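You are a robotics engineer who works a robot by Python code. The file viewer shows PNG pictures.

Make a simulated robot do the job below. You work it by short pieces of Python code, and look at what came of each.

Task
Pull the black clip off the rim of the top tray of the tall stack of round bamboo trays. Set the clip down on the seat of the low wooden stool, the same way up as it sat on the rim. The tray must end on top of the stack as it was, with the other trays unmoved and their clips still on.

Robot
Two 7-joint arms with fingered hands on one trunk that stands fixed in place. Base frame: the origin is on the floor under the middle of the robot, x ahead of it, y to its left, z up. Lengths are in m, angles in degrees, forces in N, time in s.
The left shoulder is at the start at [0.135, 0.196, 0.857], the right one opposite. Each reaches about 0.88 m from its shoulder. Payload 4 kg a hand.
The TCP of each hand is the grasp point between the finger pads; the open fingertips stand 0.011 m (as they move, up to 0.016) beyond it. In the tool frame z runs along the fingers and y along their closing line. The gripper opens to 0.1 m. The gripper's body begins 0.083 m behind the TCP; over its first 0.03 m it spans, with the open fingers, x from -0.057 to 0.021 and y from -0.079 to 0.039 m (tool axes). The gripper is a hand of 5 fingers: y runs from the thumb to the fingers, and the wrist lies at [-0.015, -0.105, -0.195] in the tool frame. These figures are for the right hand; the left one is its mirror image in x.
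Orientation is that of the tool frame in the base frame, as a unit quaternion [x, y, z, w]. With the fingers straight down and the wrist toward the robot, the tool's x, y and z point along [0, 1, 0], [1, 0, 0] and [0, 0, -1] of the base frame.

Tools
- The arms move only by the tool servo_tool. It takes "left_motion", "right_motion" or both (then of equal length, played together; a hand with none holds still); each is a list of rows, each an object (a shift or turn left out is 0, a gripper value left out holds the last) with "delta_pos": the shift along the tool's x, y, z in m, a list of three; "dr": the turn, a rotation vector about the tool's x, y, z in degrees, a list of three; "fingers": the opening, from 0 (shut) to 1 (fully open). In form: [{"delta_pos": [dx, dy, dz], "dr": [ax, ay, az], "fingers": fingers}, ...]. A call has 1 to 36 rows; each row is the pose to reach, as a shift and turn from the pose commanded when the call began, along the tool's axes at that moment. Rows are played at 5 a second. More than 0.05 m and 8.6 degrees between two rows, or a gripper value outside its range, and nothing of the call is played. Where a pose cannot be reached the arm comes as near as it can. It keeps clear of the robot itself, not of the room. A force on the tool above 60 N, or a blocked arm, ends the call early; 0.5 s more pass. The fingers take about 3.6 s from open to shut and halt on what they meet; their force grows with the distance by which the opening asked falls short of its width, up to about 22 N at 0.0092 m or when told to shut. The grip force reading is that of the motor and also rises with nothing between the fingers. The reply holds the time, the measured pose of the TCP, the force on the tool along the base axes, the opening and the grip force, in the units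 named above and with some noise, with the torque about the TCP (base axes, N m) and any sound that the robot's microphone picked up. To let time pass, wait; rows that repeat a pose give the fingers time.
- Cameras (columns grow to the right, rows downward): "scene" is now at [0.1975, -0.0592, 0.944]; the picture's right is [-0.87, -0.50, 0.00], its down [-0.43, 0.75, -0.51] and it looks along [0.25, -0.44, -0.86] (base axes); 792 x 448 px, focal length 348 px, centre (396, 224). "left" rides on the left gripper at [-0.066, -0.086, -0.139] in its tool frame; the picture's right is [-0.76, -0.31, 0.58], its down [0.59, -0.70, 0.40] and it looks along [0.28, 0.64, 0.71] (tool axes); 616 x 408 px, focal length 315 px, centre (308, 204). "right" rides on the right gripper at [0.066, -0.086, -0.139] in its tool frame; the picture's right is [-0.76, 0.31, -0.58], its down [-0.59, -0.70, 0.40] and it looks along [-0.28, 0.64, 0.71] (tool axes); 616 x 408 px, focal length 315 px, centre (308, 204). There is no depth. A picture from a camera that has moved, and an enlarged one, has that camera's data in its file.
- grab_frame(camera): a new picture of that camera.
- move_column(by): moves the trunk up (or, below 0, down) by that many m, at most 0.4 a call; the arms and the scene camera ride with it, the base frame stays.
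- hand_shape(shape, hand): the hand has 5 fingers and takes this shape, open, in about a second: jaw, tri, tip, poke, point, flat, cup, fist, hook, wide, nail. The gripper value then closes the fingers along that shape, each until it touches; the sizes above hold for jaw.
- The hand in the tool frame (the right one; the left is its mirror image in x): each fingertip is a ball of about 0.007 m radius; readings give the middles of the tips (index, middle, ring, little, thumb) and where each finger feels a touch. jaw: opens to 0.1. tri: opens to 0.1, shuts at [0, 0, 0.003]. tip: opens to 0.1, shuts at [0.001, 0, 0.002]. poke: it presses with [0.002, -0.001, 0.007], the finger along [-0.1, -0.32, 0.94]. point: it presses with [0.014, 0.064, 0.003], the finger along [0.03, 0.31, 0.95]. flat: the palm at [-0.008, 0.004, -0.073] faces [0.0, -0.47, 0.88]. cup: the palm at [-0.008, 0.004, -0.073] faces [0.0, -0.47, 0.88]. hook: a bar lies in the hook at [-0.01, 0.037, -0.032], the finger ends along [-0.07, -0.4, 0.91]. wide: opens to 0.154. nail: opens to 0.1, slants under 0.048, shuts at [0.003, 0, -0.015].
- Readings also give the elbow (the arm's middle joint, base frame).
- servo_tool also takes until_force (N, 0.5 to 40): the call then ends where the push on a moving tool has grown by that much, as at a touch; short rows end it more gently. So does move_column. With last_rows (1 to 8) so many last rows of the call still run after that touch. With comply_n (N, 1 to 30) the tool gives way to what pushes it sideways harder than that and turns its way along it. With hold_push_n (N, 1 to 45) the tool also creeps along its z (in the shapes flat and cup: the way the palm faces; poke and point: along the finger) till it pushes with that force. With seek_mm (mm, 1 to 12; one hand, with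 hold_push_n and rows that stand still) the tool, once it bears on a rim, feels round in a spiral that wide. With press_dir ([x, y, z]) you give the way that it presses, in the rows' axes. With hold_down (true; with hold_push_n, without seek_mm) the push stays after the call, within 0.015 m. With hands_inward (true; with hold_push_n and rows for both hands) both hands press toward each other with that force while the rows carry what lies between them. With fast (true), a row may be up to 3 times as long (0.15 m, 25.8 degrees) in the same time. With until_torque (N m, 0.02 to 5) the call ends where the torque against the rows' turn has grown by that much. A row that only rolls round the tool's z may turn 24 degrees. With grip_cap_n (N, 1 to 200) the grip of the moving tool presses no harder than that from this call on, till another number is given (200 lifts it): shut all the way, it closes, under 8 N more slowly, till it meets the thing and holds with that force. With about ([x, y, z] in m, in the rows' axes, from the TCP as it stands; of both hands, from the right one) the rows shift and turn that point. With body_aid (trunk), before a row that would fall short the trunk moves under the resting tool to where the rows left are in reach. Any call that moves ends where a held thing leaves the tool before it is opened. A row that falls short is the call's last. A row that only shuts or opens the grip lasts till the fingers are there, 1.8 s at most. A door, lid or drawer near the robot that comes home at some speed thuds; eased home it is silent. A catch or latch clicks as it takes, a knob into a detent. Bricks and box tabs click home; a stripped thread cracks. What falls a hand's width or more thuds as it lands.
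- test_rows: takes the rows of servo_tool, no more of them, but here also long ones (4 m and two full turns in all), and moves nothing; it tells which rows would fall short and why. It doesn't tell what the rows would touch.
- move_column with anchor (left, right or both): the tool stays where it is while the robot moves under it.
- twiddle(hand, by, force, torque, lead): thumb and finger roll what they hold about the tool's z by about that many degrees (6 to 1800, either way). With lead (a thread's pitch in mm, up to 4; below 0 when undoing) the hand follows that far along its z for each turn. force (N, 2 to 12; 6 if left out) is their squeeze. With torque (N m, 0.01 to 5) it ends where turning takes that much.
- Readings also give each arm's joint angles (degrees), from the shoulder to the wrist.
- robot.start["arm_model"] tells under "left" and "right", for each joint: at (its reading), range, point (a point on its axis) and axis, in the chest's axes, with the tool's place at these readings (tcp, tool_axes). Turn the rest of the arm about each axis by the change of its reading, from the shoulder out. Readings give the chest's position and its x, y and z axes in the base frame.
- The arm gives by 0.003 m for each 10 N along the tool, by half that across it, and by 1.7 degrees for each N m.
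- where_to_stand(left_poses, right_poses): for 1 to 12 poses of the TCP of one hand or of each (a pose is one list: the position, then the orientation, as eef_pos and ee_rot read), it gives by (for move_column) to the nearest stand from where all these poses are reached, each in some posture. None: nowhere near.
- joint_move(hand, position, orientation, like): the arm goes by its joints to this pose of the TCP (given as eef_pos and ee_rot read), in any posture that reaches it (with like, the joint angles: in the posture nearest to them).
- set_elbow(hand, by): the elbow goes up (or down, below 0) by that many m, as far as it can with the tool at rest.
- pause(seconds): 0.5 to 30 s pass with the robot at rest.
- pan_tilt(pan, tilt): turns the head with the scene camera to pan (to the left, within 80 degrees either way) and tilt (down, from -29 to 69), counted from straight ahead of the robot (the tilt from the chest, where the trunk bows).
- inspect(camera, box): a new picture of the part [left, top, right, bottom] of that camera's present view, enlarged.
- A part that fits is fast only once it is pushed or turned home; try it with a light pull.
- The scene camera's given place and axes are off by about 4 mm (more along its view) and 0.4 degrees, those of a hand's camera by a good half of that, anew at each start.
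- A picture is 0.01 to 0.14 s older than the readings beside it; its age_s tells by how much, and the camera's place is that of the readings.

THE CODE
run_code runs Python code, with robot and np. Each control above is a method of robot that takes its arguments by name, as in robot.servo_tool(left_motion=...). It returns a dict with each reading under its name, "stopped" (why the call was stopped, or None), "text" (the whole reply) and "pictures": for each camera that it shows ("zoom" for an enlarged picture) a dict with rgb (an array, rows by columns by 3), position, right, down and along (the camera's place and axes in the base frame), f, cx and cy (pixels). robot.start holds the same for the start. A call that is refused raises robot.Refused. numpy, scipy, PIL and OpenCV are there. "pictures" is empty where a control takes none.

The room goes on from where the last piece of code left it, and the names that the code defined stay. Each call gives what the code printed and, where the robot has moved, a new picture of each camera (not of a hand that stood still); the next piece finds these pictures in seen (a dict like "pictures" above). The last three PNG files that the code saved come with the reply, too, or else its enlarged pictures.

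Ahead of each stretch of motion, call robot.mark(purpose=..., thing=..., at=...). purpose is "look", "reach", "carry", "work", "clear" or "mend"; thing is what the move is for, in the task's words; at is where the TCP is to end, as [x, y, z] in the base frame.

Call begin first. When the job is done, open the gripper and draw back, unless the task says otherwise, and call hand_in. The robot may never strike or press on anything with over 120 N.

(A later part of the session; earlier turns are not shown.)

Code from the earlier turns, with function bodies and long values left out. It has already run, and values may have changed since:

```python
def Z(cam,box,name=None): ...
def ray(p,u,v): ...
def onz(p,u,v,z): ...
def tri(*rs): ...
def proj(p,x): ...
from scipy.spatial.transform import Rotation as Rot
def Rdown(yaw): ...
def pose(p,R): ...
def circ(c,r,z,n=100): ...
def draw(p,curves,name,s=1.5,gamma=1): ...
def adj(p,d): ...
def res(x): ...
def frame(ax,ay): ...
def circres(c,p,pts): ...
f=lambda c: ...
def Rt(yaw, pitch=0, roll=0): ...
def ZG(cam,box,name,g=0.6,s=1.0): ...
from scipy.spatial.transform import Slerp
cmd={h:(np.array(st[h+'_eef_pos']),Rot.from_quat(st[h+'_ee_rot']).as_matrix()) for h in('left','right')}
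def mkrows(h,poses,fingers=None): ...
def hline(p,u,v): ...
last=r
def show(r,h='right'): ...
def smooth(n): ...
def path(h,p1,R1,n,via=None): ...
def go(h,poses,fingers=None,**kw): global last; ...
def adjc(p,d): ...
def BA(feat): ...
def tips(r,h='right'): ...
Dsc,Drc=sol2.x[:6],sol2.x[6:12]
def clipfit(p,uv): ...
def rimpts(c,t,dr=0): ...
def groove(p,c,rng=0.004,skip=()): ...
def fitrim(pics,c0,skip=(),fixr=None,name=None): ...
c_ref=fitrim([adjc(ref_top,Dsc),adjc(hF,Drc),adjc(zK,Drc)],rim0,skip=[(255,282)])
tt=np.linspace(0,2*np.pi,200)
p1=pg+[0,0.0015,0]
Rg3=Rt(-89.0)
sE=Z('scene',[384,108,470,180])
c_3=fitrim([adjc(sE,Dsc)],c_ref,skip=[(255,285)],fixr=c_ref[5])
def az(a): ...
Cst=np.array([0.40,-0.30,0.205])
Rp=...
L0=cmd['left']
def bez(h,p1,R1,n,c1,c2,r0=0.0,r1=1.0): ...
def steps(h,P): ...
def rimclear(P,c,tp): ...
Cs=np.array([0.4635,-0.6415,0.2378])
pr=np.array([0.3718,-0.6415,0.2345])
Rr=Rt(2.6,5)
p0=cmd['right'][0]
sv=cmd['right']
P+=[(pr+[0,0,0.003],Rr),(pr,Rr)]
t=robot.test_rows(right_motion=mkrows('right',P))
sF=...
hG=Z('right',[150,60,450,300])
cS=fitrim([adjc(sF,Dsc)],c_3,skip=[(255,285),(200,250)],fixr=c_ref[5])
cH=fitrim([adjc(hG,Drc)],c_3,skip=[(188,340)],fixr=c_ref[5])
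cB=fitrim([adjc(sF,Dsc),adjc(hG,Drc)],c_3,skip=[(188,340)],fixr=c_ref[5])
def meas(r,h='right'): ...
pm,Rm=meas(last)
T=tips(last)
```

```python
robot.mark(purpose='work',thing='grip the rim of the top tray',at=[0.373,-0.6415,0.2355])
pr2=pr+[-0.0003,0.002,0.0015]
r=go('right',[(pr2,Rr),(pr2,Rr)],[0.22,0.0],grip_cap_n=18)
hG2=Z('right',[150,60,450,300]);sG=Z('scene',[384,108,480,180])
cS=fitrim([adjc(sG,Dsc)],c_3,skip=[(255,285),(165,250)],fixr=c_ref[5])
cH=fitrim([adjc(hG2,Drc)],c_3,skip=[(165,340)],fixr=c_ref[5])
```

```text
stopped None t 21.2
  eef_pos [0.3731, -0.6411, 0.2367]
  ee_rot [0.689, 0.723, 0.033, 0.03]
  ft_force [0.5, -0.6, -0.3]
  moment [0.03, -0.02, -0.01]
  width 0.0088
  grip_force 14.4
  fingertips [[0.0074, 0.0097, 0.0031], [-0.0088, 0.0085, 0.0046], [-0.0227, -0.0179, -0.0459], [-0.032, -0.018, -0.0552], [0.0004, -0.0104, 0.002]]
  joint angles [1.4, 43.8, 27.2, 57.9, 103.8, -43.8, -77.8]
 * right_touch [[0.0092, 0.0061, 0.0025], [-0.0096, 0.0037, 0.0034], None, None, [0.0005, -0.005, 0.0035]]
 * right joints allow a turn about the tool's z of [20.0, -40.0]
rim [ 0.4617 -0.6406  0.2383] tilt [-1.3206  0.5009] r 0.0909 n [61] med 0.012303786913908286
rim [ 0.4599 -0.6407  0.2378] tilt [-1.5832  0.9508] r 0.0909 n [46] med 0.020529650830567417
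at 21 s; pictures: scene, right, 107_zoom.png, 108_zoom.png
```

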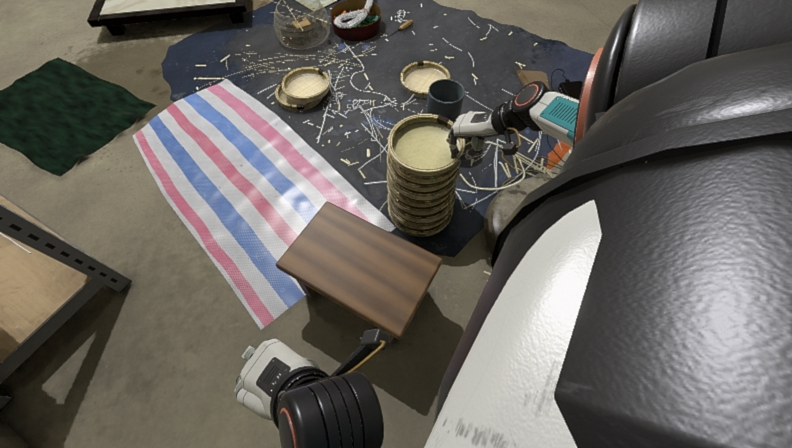

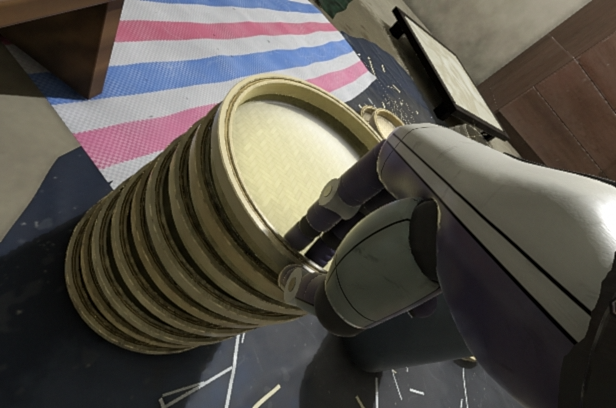

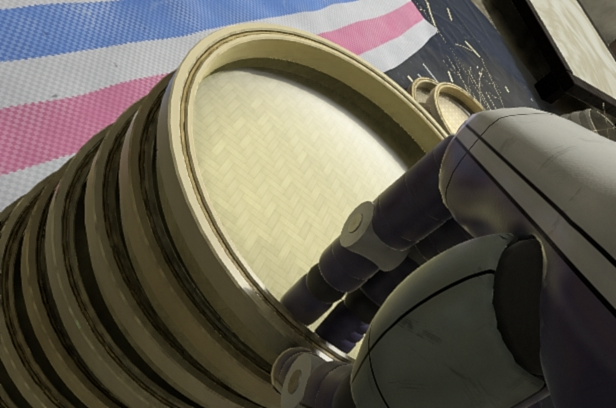

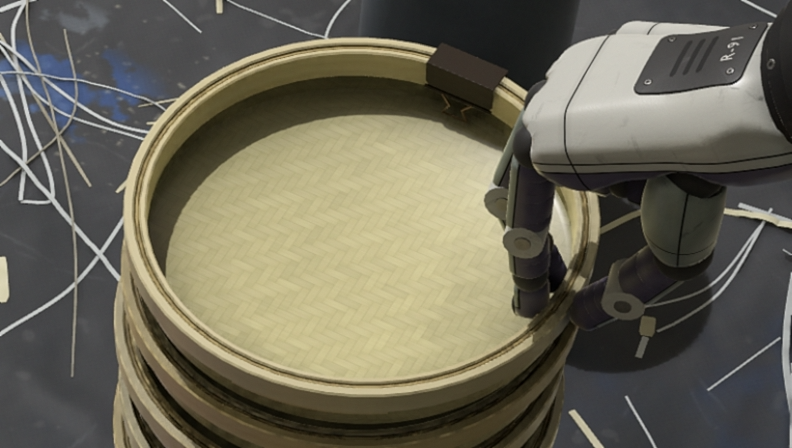

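```python
pick_pose=meas(last);pick_c=cS.copy()
robot.mark(purpose='carry',thing='top tray, to the stool where the left hand can hold it down',at=(Cst+0.091*az(150)).tolist())
r=go('right',[(pr2+[0,0,d],Rr) for d in (0.002,0.005,0.009,0.014,0.02,0.026,0.031,0.035)])
hG3=Z('right',[150,60,450,300]);sH=Z('scene',[384,100,480,180])
c0=c_3+[0,0,0.033,0,0,0]
cS=fitrim([adjc(sH,Dsc)],c0,skip=[(255,285),(165,250)],fixr=c_ref[5])
cH=fitrim([adjc(hG3,Drc)],c0,skip=[(165,340)],fixr=c_ref[5])
```

```text
stopped None t 23.2
  eef_pos [0.3717, -0.6407, 0.2697]
  ee_rot [0.69, 0.723, 0.031, 0.03]
  ft_force [-0.3, 0.8, -0.2]
  moment [0.01, 0.01, 0.04]
  width 0.0043
  grip_force 16.3
  fingertips [[0.0087, 0.0096, 0.0031], [-0.009, 0.0092, 0.0036], [-0.023, -0.0186, -0.055], [-0.032, -0.0168, -0.0615], [0.0001, -0.0112, 0.0035]]
  joint angles [-5.9, 46.1, 29.4, 66.3, 104.0, -42.1, -70.8]
 * right_touch [[0.0102, 0.0056, 0.0022], [-0.0111, 0.0047, 0.0032], None, None, [-0.0011, -0.0064, 0.0023]]
 * right joints allow a turn about the tool's z of [20.0, -60.0]
rim [ 0.4605 -0.6355  0.2697] tilt [-2.124   1.6391] r 0.0909 n [61] med 0.01896803238273348
rim [ 0.461  -0.6351  0.2693] tilt [-2.4789  1.9069] r 0.0909 n [46] med 0.08332779985003741
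at 23 s; pictures: scene, right, 111_zoom.png, 112_zoom.png
```

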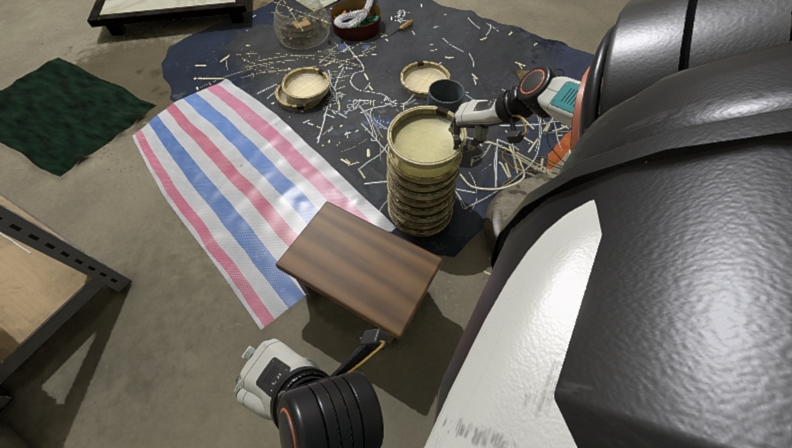

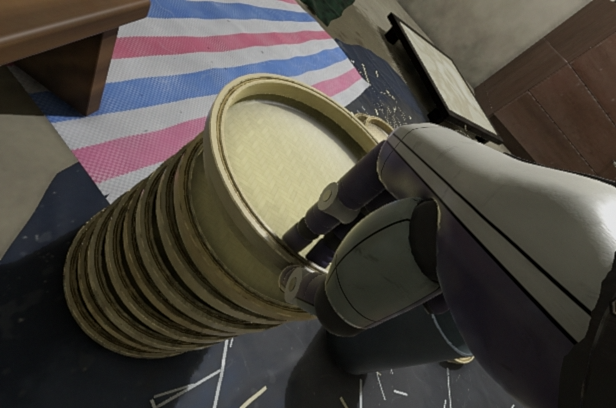

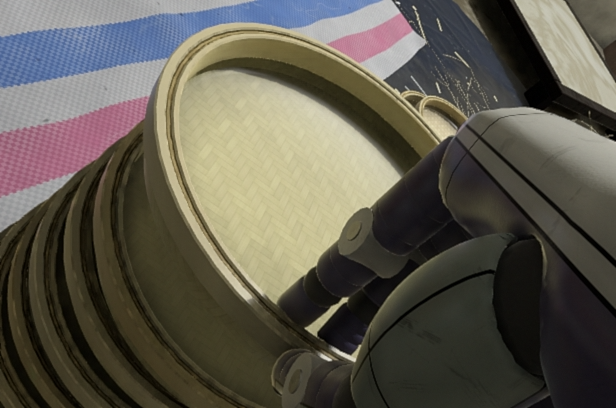

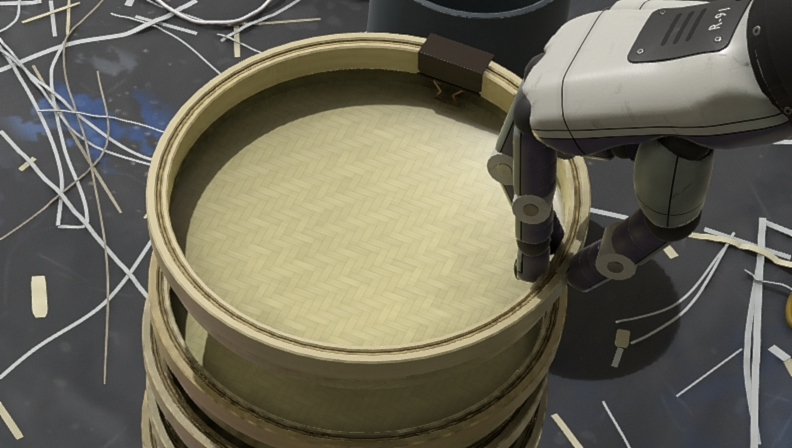

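```python
def Rz(a): return Rot.from_euler('z',a,degrees=True).as_matrix()
pm,Rm=meas(last)
cnow=(cS+cH)/2
dR=Rz(-33)@frame(cnow[3]*0.7,cnow[4]*0.85).T
Ctar=np.array([0.40,-0.30,0.222])
ptar=Ctar+dR@(cmd['right'][0]-cnow[:3]);Rtar=dR@cmd['right'][1]
p0=cmd['right'][0]
P=bez('right',ptar,Rtar,22,p0+[-0.003,0.04,0.004],ptar+[0,-0.02,0.06],0.1,0.92)
print(ptar,steps('right',P))
off=cmd['right'][1].T@(cnow[:3]-p0)
print(np.array([p+R@off for p,R in P])[::3])
t=robot.test_rows(right_motion=mkrows('right',P));print(t['text'])
if 'every row' in t['text']:
    r=go('right',P)
    hG4=ZG('right',[60,20,460,380],'a.png',0.7,2);sI=ZG('scene',[270,190,480,345],'b.png',0.8,2)
```

```text
[ 0.3228 -0.2549  0.221 ] (np.float64(0.02745007192622513), np.float64(1.8332378141700163))
[[ 0.4603 -0.63    0.2699]
 [ 0.4566 -0.6024  0.2716]
 [ 0.4486 -0.5528  0.2726]
 [ 0.4372 -0.4848  0.2712]
 [ 0.4244 -0.4127  0.2657]
 [ 0.4126 -0.3522  0.2553]
 [ 0.4034 -0.315   0.2401]
 [ 0.4    -0.3     0.222 ]]
every row is in reach
right fingertips at the last pose, as now bent (base frame): [[0.335, -0.252, 0.219], [0.326, -0.269, 0.218], [0.288, -0.264, 0.273], [0.285, -0.272, 0.28], [0.314, -0.25, 0.217]]
stopped None t 28.0
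  eef_pos [0.3225, -0.2553, 0.2219]
  ee_rot [0.866, 0.497, 0.041, 0.043]
  ft_force [-0.2, 0.4, 0.4]
  moment [-0.01, 0.0, -0.01]
  width 0.0037
  grip_force 12.2
  fingertips [[0.0085, 0.0083, 0.0031], [-0.0093, 0.0095, 0.0033], [-0.0225, -0.0191, -0.0548], [-0.032, -0.0174, -0.0633], [0.0001, -0.0112, 0.0035]]
  joint angles [-19.9, -8.8, 8.5, 116.5, -23.7, -27.9, 35.7]
 * right_touch [[0.0096, 0.0042, 0.0025], [-0.0098, 0.0045, 0.0032], None, None, [-0.0017, -0.005, 0.0036]]
 * right joints allow a turn about the tool's z of [0.0, -90.0]
at 28 s; pictures: scene, right, a.png, b.png
```

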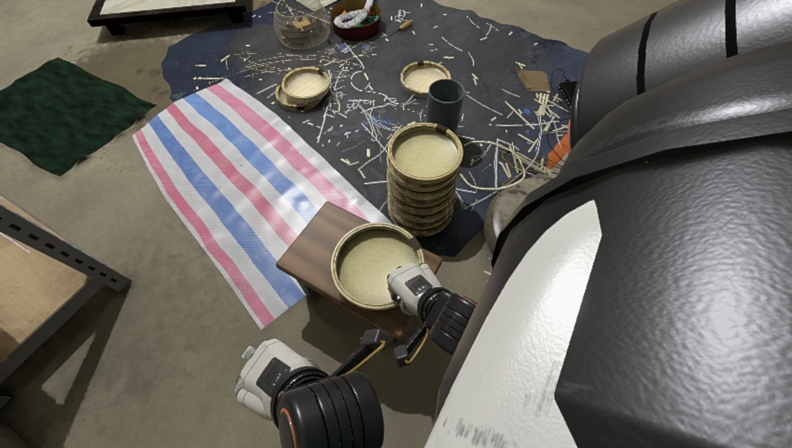

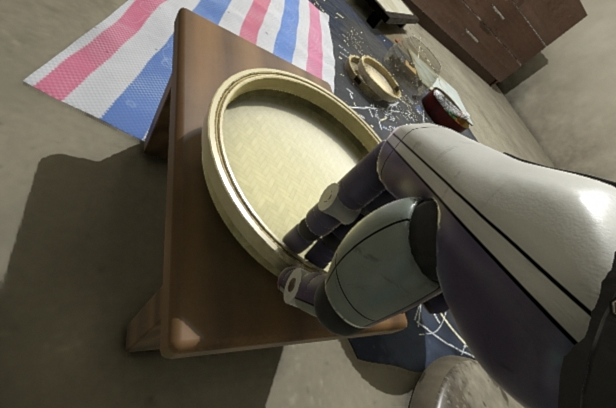

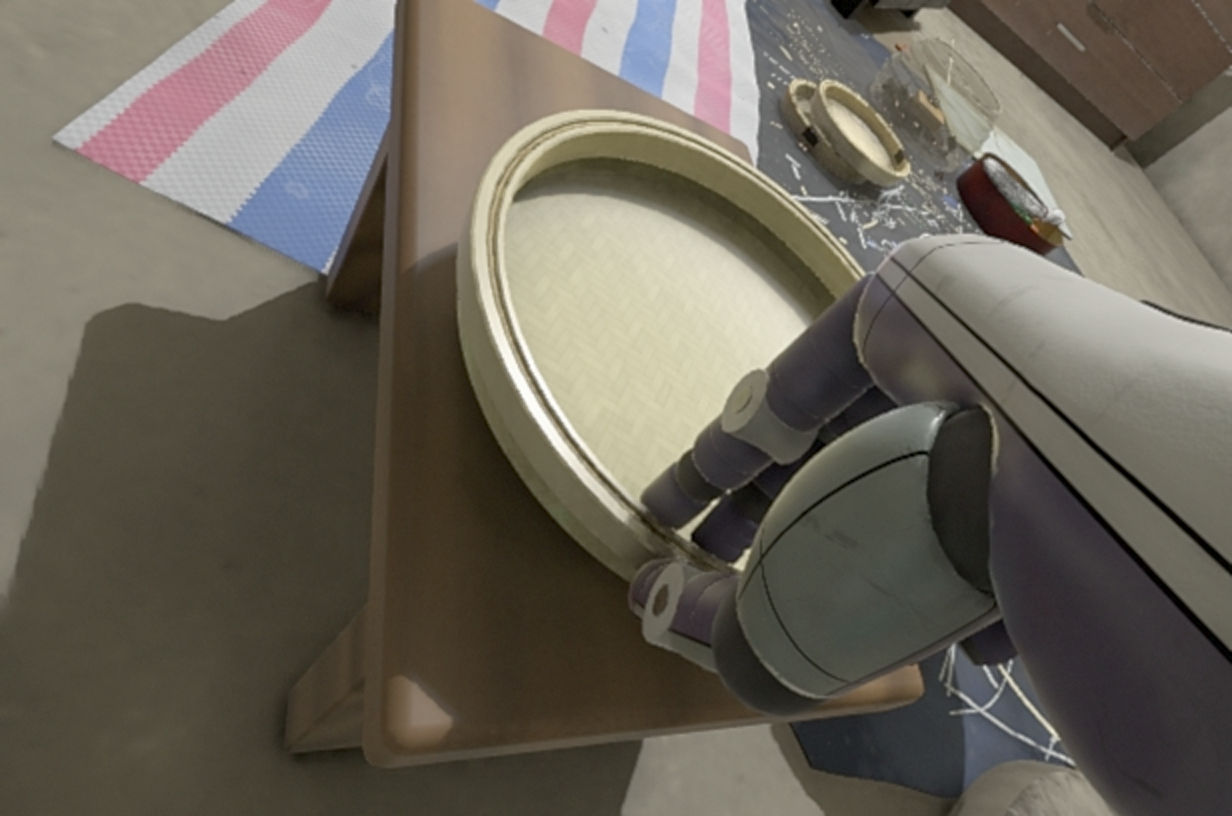

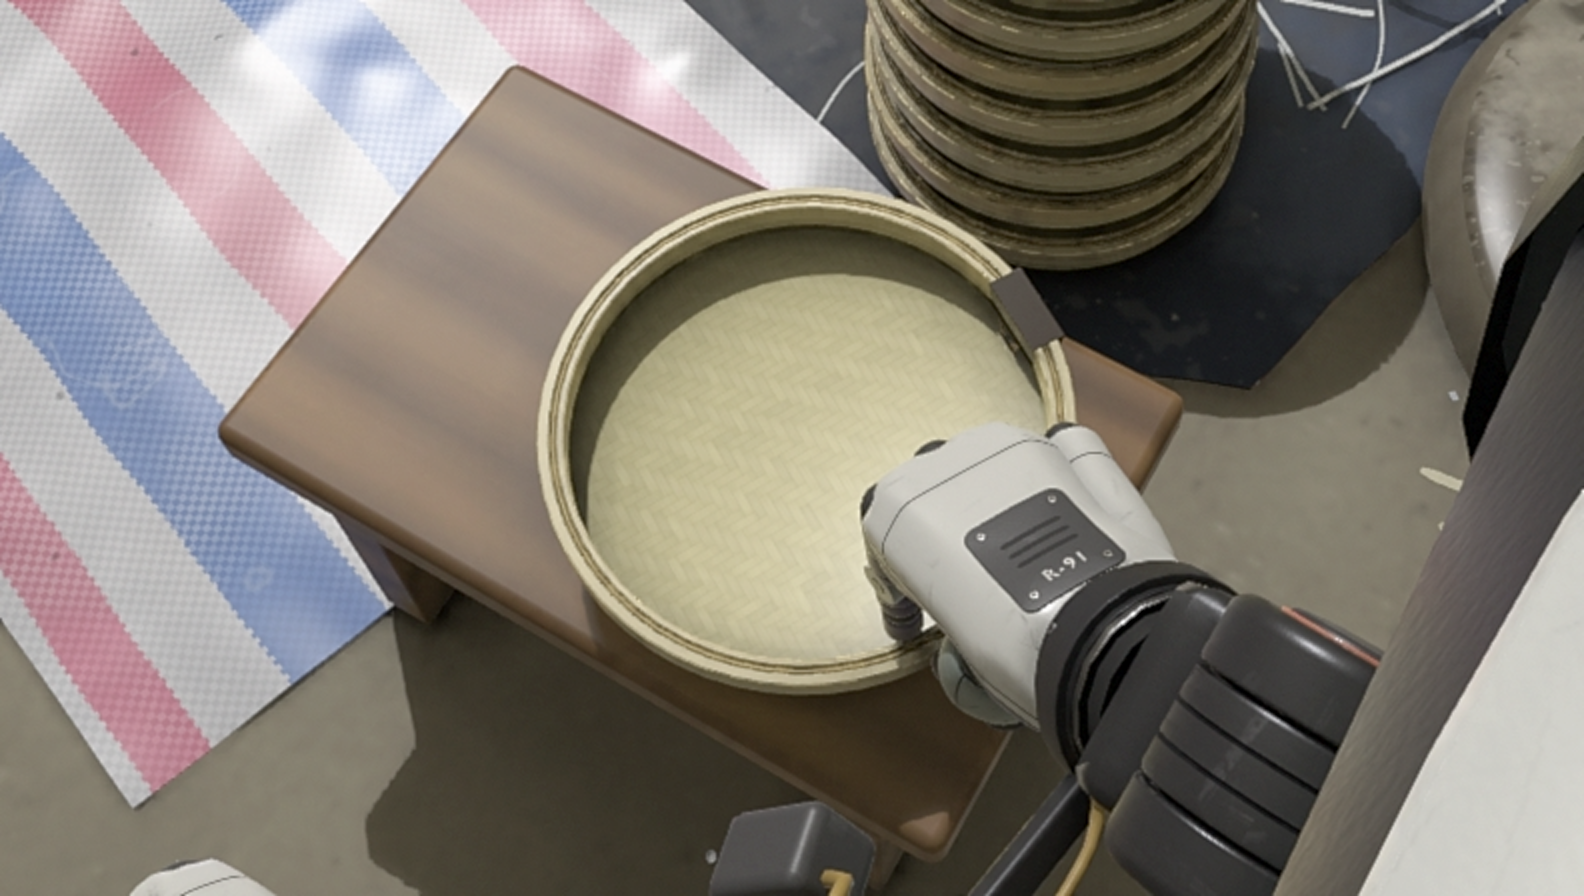

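```python
c0=np.r_[Ctar,0,0,c_ref[5]]
cS=fitrim([adjc(sI,Dsc)],c0,skip=[(135,250)],fixr=c_ref[5])
cH=fitrim([adjc(hG4,Drc)],c0,skip=[(135,305)],fixr=c_ref[5])
sLow=ZG('scene',[384,115,470,187],'a.png',0.8,2)
cLow=fitrim([adjc(sLow,Dsc)],c_ref+[0,0.004,-0.027,0,0,0],skip=[(250,285)],fixr=c_ref[5])
hr=seen['right']
print(tri(ray(adjc(sI,Dsc),222/2,428/2),ray(adjc(hr,Drc),182,8)))
print(tri(ray(adjc(sI,Dsc),940/2,843/2),ray(adjc(hG4,Drc),392/2,745/2)))
print(tri(ray(adjc(sI,Dsc),1178/2,399/2),ray(adjc(hG4,Drc),922/2,688/2)))
```

```text
rim [ 0.3991 -0.3     0.2256] tilt [-0.447  -0.9539] r 0.0909 n [61] med 0.02052497957351316
rim [ 0.3995 -0.2985  0.2241] tilt [-0.3086 -0.8407] r 0.0909 n [47] med 0.023522758131079603
rim [ 0.4605 -0.6362  0.2116] tilt [-1.0766  0.2527] r 0.0909 n [81] med 0.044549069759020746
(array([ 0.6064, -0.2031,  0.1726]), [np.float64(0.0011414038730138472), np.float64(0.0011414038730138034)])
(array([ 0.295 , -0.21  ,  0.1442]), [np.float64(0.001762089087669177), np.float64(0.0017620890876691162)])
(array([ 0.2932, -0.3982,  0.1719]), [np.float64(0.00031976877714661643), np.float64(0.00031976877714667937)])
at 28 s; pictures: a.png
```

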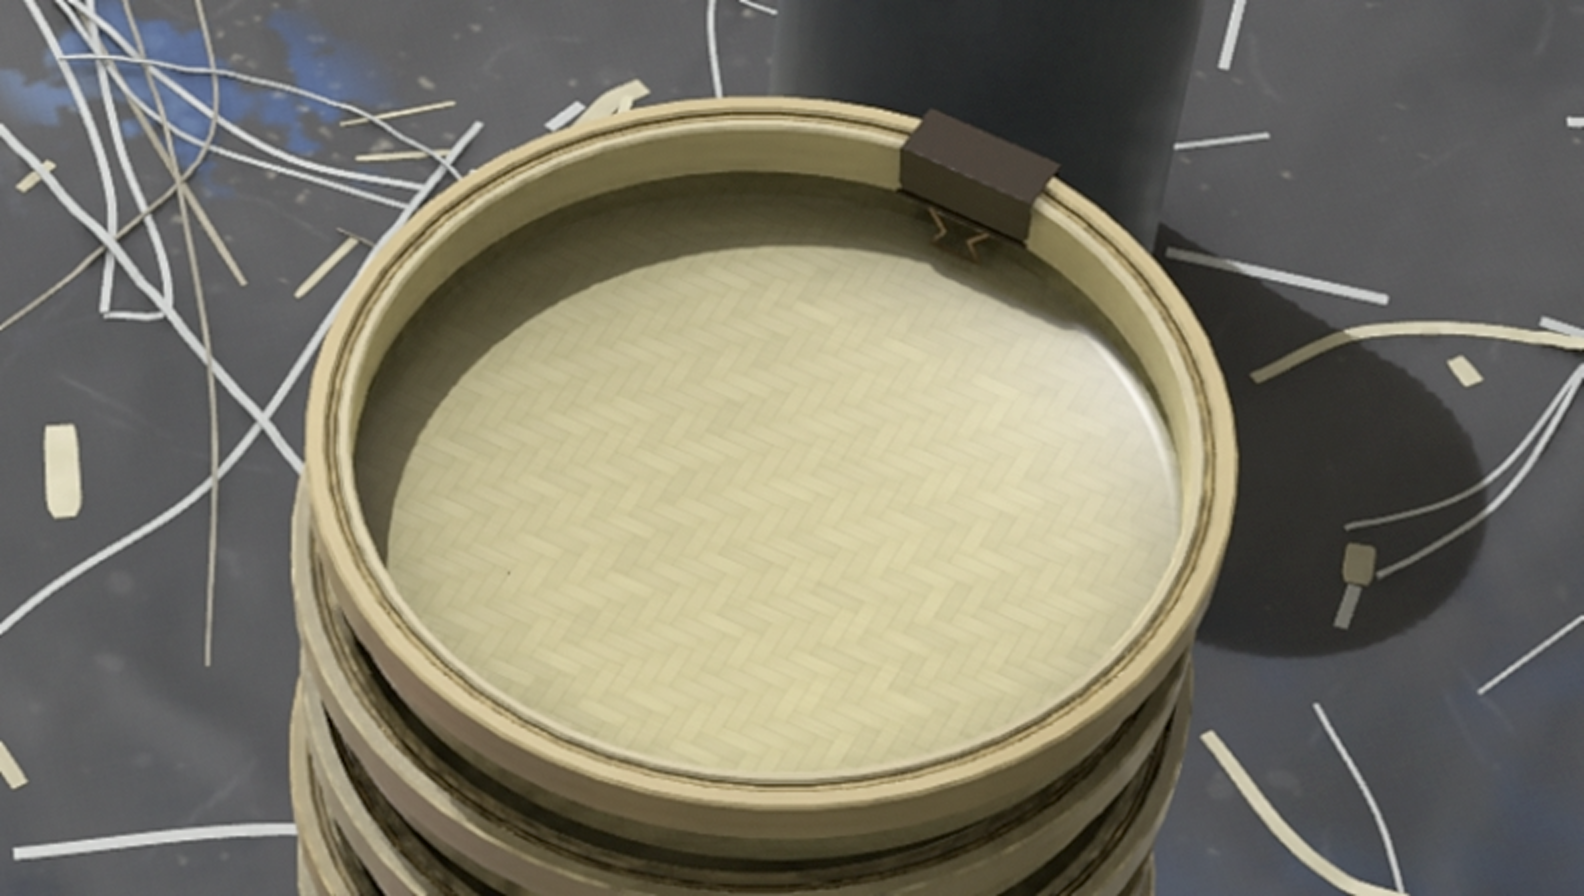

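```python
p0,R0=cmd['right']
r=go('right',[(p0-[0,0,d],R0) for d in (0.004,0.008,0.012,0.015,0.017,0.0185,0.020,0.0215,0.023,0.0245,0.026)],until_force=2.5)
sJ=Z('scene',[270,190,480,345]);hG5=Z('right',[60,20,460,380])
c0=np.r_[0.40,-0.30,last['right_eef_pos'][2]+0.003,0,0,c_ref[5]]
cS=fitrim([adjc(sJ,Dsc)],c0,skip=[(135,250)],fixr=c_ref[5])
cH=fitrim([adjc(hG5,Drc)],c0,skip=[(135,305)],fixr=c_ref[5])
```

```text
stopped stopped in row 10 (right hand): the force on the tool changed by as much as was asked; the commanded pose now lies on the row's line, as far along as the tool got t 30.4
  eef_pos [0.3228, -0.2545, 0.2001]
  ee_rot [0.866, 0.497, 0.041, 0.043]
  ft_force [-0.8, -0.3, 0.9]
  moment [0.07, 0.01, 0.0]
  width 0.006
  grip_force 15.2
  fingertips [[0.0079, 0.0091, 0.0034], [-0.0099, 0.0079, 0.0028], [-0.0225, -0.0191, -0.0548], [-0.032, -0.0174, -0.0633], [0.0001, -0.0112, 0.0035]]
  joint angles [-18.8, -1.3, 3.1, 111.8, -34.5, -29.4, 53.1]
 * right_touch [[0.0095, 0.0051, 0.0021], [-0.0113, 0.0035, 0.003], None, None, [-0.0012, -0.0056, 0.0031]]
 * right joints allow a turn about the tool's z of [0.0, -100.0]
 * stopped in row 10 (right hand) the force on the tool changed by as much as was asked; the commanded pose now lies on the row's line, as far along as the tool got
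rim [ 0.3966 -0.3051  0.2037] tilt [ 0.0029 -0.1205] r 0.0909 n [61] med 0.015187518084825227
rim [ 0.3966 -0.3036  0.2037] tilt [-0.0459  0.0536] r 0.0909 n [45] med 0.010808613537534935
at 30 s; pictures: scene, right, 121_zoom.png, 122_zoom.png
```

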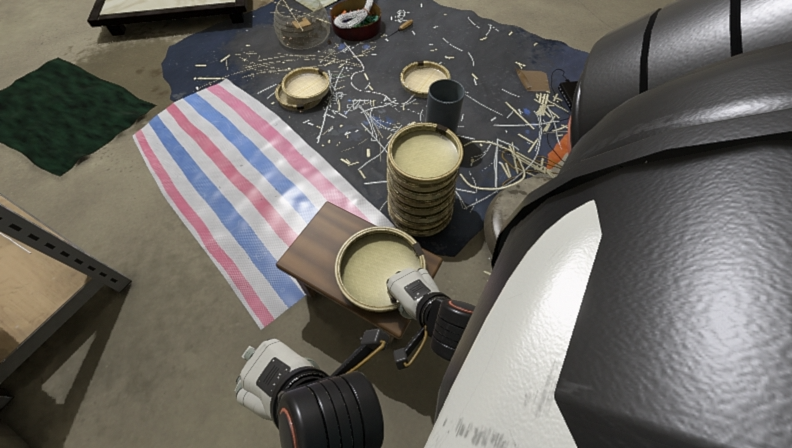

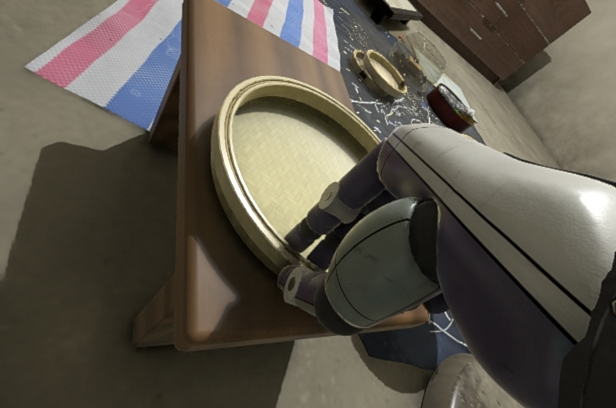

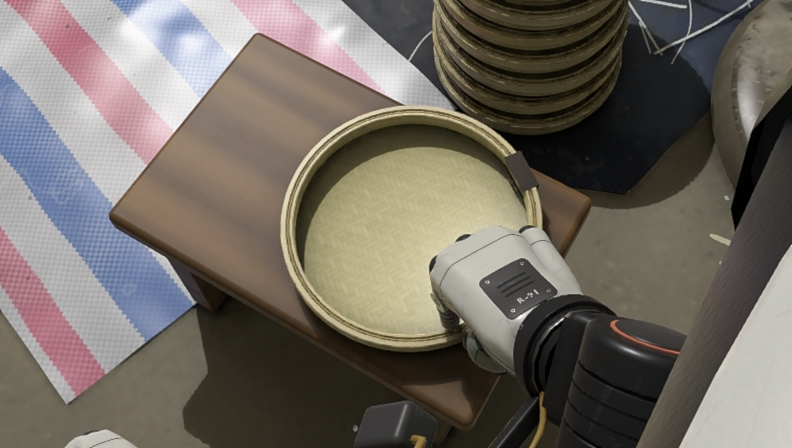

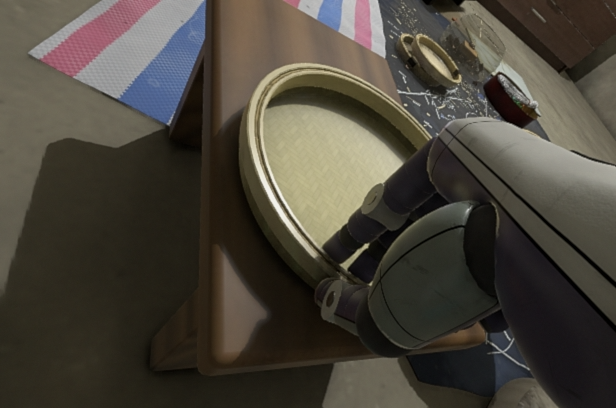

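```python
set_pose=meas(last)
cmd['right']=(np.r_[ptar[:2],last['right_eef_pos'][2]-0.0005],Rtar)
robot.mark(purpose='clear',thing='rim of the top tray',at=cmd['right'][0].tolist())
r=go('right',[cmd['right']],0.3)
robot.mark(purpose='reach',thing='top tray (left hand holds it down) and black clip (right hand)',at=[0.40,-0.297,0.186])
r=robot.hand_shape(shape='poke',hand='left');show(r,'left');last=r
sK=ZG('scene',[385,220,440,265],'a.png',0.6,2)
sJ=Z('scene',[320,215,445,320])
cT=fitrim([adjc(sJ,Dsc)],cS,skip=[(135,250)],fixr=c_ref[5])
```

```text
stopped None t 32.1
  eef_pos [0.323, -0.2545, 0.2]
  ee_rot [0.866, 0.497, 0.041, 0.043]
  ft_force [0.0, -0.6, -0.1]
  moment [0.0, 0.0, 0.02]
  width 0.0323
  grip_force 0.0
  fingertips [[0.0088, 0.0207, 0.0042], [-0.009, 0.0218, 0.0027], [-0.0229, -0.0171, -0.0421], [-0.0333, -0.0153, -0.05], [0.0005, -0.0232, 0.0027]]
  joint angles [-18.8, -1.4, 3.2, 111.7, -34.7, -29.3, 53.2]
 * left_mean force [0.25, 0.02, -0.08]
 * right_mean force [-0.29, -0.11, 0.6]
 * right joints allow a turn about the tool's z of [0.0, -100.0]
stopped None t 33.7
  eef_pos [0.3789, -0.0495, 0.3466]
  ee_rot [0.706, 0.708, 0.0, 0.0]
  ft_force [-0.2, 1.5, -0.5]
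  moment [-0.01, 0.0, -0.02]
  width 0.0003
  grip_force 0.1
  fingertips [[-0.0023, 0.0081, 0.0019], [0.0093, -0.0102, -0.0279], [0.0241, -0.0142, -0.0339], [0.0359, -0.0125, -0.0411], [-0.0112, 0.0025, -0.0358]]
  joint angles [11.2, 5.3, -53.6, 123.9, -38.2, -84.2, 46.1]
rim [ 0.397  -0.3045  0.2037] tilt [ 0.162  -0.0892] r 0.0909 n [61] med 0.028107621253693104
at 34 s; pictures: scene, right, left, a.png
```

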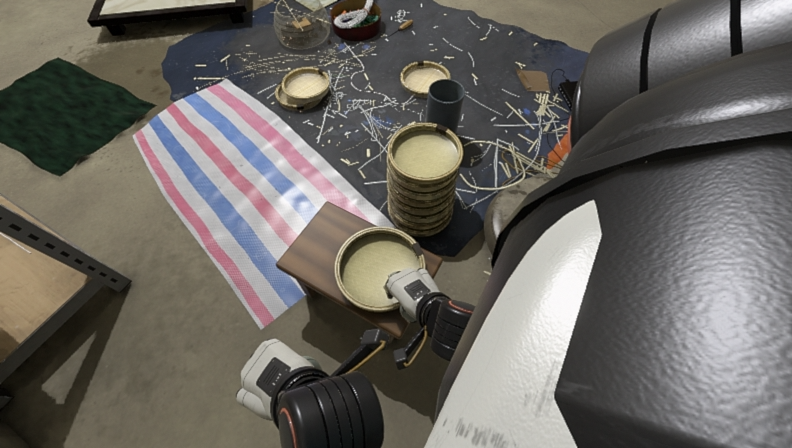

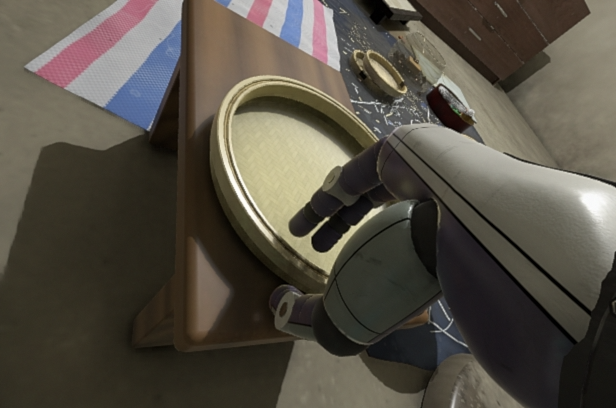

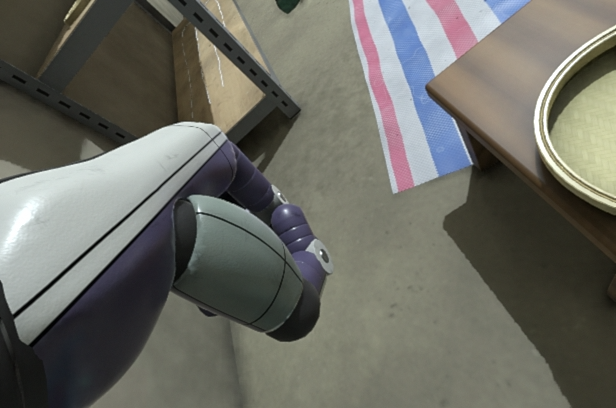

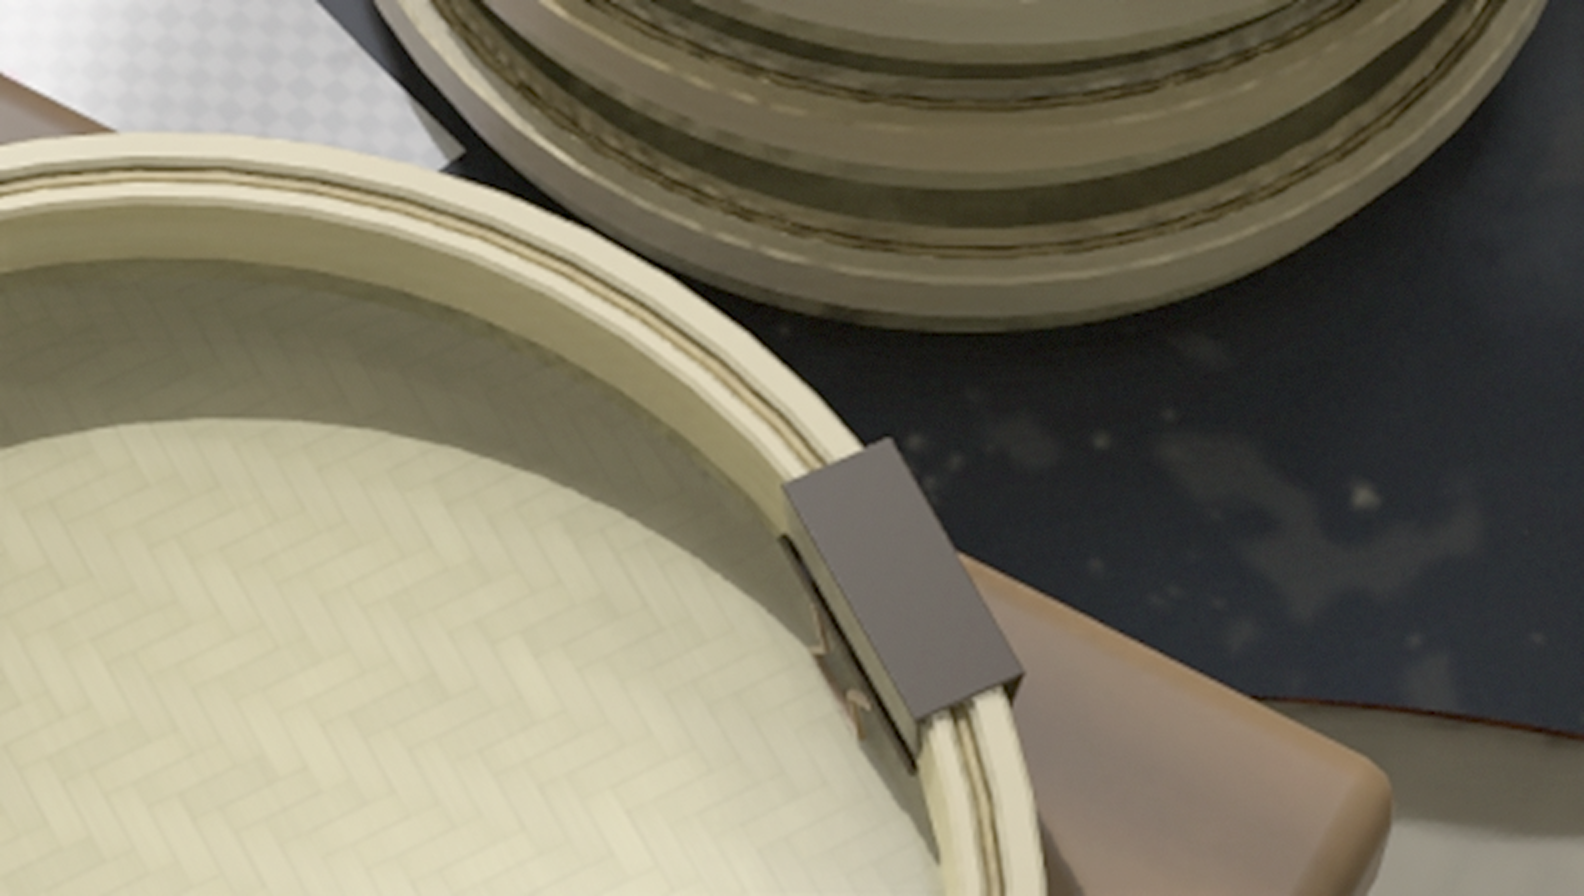

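```python
Q=np.array([onz(adjc(sK,Dsc),u/2,v/2,0.2052) for u,v in [(917,719),(783,485),(890,436),(1024,673)]])
clipc=Q.mean(0);yawc=np.degrees(np.arctan2(*(Q[1]-Q[0]+Q[2]-Q[3])[1::-1]))+90
d=clipc-cT[:3];print(clipc,np.linalg.norm(np.roll(Q,-1,0)-Q,axis=1),yawc,np.hypot(*d[:2]),np.degrees(np.arctan2(d[1],d[0]))+180)
cmd['left']=meas(last,'left');cmd['left']=(np.array([0.378,-0.0498,0.3468]),Rt(0))
def spheres(h,p,R):
    s=1 if h=='right' else -1
    L=[((0.066,-0.086,-0.139),0.035),((0.04,-0.1,-0.17),0.025),((-0.015,-0.105,-0.195),0.055),((-0.015,-0.06,-0.16),0.04),((0,-0.02,-0.11),0.028),((-0.033,-0.02,-0.11),0.028),((0.008,0.02,-0.075),0.016),((-0.04,0.02,-0.08),0.018),((-0.012,0.025,-0.075),0.016),((0.008,0.033,-0.035),0.011),((-0.01,0.036,-0.035),0.011),((0,-0.045,-0.06),0.02),((0,0.015,0),0.012)]
    return [(p+R@(np.array(c)*[s,1,1]),r) for c,r in L]
def clear(PR,PL): return [round(1000*min(np.linalg.norm(a-b)-ra-rb for a,ra in spheres('right',*x) for b,rb in spheres('left',*y))) for x,y in zip(PR,PL)]
Rc=Rt(yawc+2.6);pc=clipc+[0,0,-0.0005]-0.0008*az(yawc)
p0=cmd['right'][0]
PR=[(p0+[0,0,0.007],cmd['right'][1])]
sv=cmd['right'];cmd['right']=PR[0]
PR+=bez('right',pc+[0,0,0.012],Rc,17,p0+[0,0,0.06],pc+[0,0,0.06],0.1,0.87);cmd['right']=sv
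PR+=[(pc+[0,0,d],Rc) for d in (0.007,0.003,0.001)]
RL=Rt(-40,12,-8);tipL=np.r_[cT[:2],0.198]+0.006*az(yawc)
pl=tipL+[0,0,0.007]-RL@np.array([-0.0023,0.0081,0.0019])
l0=cmd['left'][0]
PL=bez('left',pl,RL,21,l0+[0.02,-0.03,0],pl+[0.03,0.04,0.09],0.0,0.8)
print(steps('right',PR),steps('left',PL));print(clear(PR,PL));print(rimclear(PR,cT,last['right_fingertips']));print(rimclear(PL,cT,last['left_fingertips']))
print('pull',clear([(pc+[0,0,d],Rc) for d in (0,.02,.04)],[(pl-[0,0,.02],RL)]*3))
t=robot.test_rows(right_motion=mkrows('right',PR),left_motion=mkrows('left',PL));print(t['text'])
```

```text
[ 0.3448 -0.3786  0.2052] [0.0315 0.0135 0.032  0.013 ] 55.239010865121955 0.09062186183330806 54.80241331456406
(np.float64(0.012521587195586995), np.float64(6.761744913628156)) (np.float64(0.018687524419034623), np.float64(2.571464822973345))
[71, 66, 64, 66, 64, 64, 66, 71, 77, 85, 94, 103, 107, 99, 90, 80, 71, 62, 53, 45, 38]
[7, 7, 8, 12, 16, 22, 26, 30, 32, 33, 33, 31, 28, 25, 22, 17, 11, 7, 5, 5, 5]
[198, 193, 187, 179, 170, 159, 147, 134, 121, 108, 96, 84, 75, 66, 59, 55, 55, 52, 45, 39, 34]
pull [39, 41, 43]
every row is in reach
left fingertips at the last pose, as now bent (base frame): [[0.401, -0.298, 0.205], [0.393, -0.272, 0.228], [0.399, -0.257, 0.231], [0.407, -0.247, 0.237], [0.387, -0.293, 0.241]]
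right fingertips at the last pose, as now bent (base frame): [[0.348, -0.357, 0.203], [0.364, -0.366, 0.204], [0.355, -0.406, 0.248], [0.364, -0.411, 0.256], [0.332, -0.399, 0.204]]
at 34 s; pictures: scene
```

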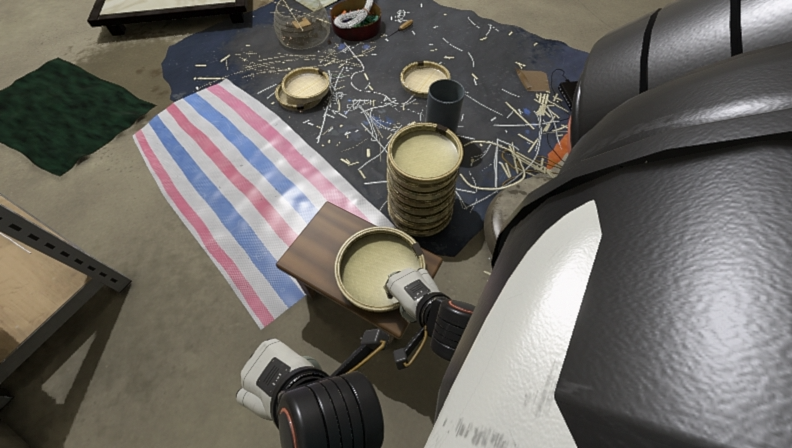

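```python
tipL=np.r_[cT[:2],0.196]-0.005*az(yawc)
pl=tipL+[0,0,0.007]-RL@np.array([-0.0023,0.0081,0.0019])
PL=bez('left',pl,RL,21,l0+[0.02,-0.03,0],pl+[0.03,0.04,0.09],0.0,0.8)
def go2(PR,PL,fr=None,fl=None,**kw):
    global last
    r=robot.servo_tool(right_motion=mkrows('right',PR,fr),left_motion=mkrows('left',PL,fl),**kw);last=r
    for h,P in(('right',PR),('left',PL)):
        cmd[h]=meas(r,h) if r['stopped'] else (np.array(P[-1][0],float),P[-1][1]);show(r,h)
    return r
t=robot.test_rows(right_motion=mkrows('right',PR+[PR[-1],(pc+[0,0,.04],Rc)]),left_motion=mkrows('left',PL+[(pl-[0,0,.025],RL)]*2));print(t['text'][:200])
if 'every row' in t['text']:
    robot.mark(purpose='reach',thing='black clip (right hand) and the floor of the top tray (left hand)',at=pc.tolist())
    r=go2(PR,PL,0.3)
    if not r['stopped']:
        robot.mark(purpose='work',thing='hold the top tray down',at=(pl-[0,0,0.018]).tolist())
        r=go('left',[(pl-[0,0,d],RL) for d in (0.004,0.008,0.011,0.013,0.015,0.017,0.019,0.021,0.023,0.025)],until_force=9)
    hH=ZG('right',[250,215,350,315],'a.png',0.5,2)
    lH=ZG('left',[250,150,616,408],'b.png',0.7,2)
```

```text
every row is in reach
left fingertips at the last pose, as now bent (base frame): [[0.395, -0.307, 0.178], [0.386, -0.281, 0.201], [0.393, -0.266, 0.204], [0.401, -0.256, 0.21], [0.381, -0.302, 0.214]
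stopped None t 38.5
  eef_pos [0.3458, -0.378, 0.2053]
  ee_rot [0.277, 0.961, -0.001, 0.003]
  ft_force [-0.1, -0.9, -0.6]
  moment [-0.02, 0.01, -0.02]
  width 0.0327
  grip_force 0.1
  fingertips [[0.0089, 0.0221, 0.0045], [-0.009, 0.0218, 0.0027], [-0.0228, -0.017, -0.0408], [-0.0326, -0.0164, -0.0492], [0.0005, -0.0232, 0.0027]]
  joint angles [19.3, 74.3, -54.8, 90.6, -25.6, 18.0, 56.8]
 * left joints allow a turn about the tool's z of [70.0, -30.0]
 * right joints allow a turn about the tool's z of [170.0, -220.0]
stopped None t 38.5
  eef_pos [0.3914, -0.3008, 0.2019]
  ee_rot [0.902, 0.413, -0.022, 0.123]
  ft_force [0.3, -0.8, -0.9]
  moment [0.01, 0.0, -0.04]
  width 0.0003
  grip_force 0.0
  fingertips [[-0.0029, 0.0018, -0.0004], [0.0094, -0.0114, -0.0313], [0.0237, -0.0172, -0.041], [0.0351, -0.0157, -0.0484], [-0.0068, -0.0028, -0.0392]]
  joint angles [44.4, -8.4, -86.4, 64.4, -25.6, -38.0, 69.3]
 * left joints allow a turn about the tool's z of [70.0, -30.0]
 * right joints allow a turn about the tool's z of [170.0, -220.0]
stopped stopped in row 10 (left hand): the force on the tool changed by as much as was asked; the commanded pose now lies on the row's line, as far along as the tool got t 41.0
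  eef_pos [0.3909, -0.3022, 0.1845]
  ee_rot [0.902, 0.412, -0.02, 0.126]
  ft_force [0.1, -0.7, 1.6]
  moment [-0.02, -0.02, 0.02]
  width 0.0003
  grip_force 0.1
  fingertips [[-0.0029, 0.0018, -0.0004], [0.0094, -0.0114, -0.0313], [0.0237, -0.0172, -0.041], [0.0351, -0.0157, -0.0484], [-0.0068, -0.0028, -0.0392]]
  joint angles [43.4, -9.9, -85.3, 59.0, -29.3, -34.1, 71.7]
 * left_touch [[0.003, 0.0042, 0.0068], None, None, None, None]
 * left joints allow a turn about the tool's z of [80.0, -20.0]
 * stopped in row 10 (left hand) the force on the tool changed by as much as was asked; the commanded pose now lies on the row's line, as far along as the tool got
at 41 s; pictures: scene, right, left, a.png, b.png
```

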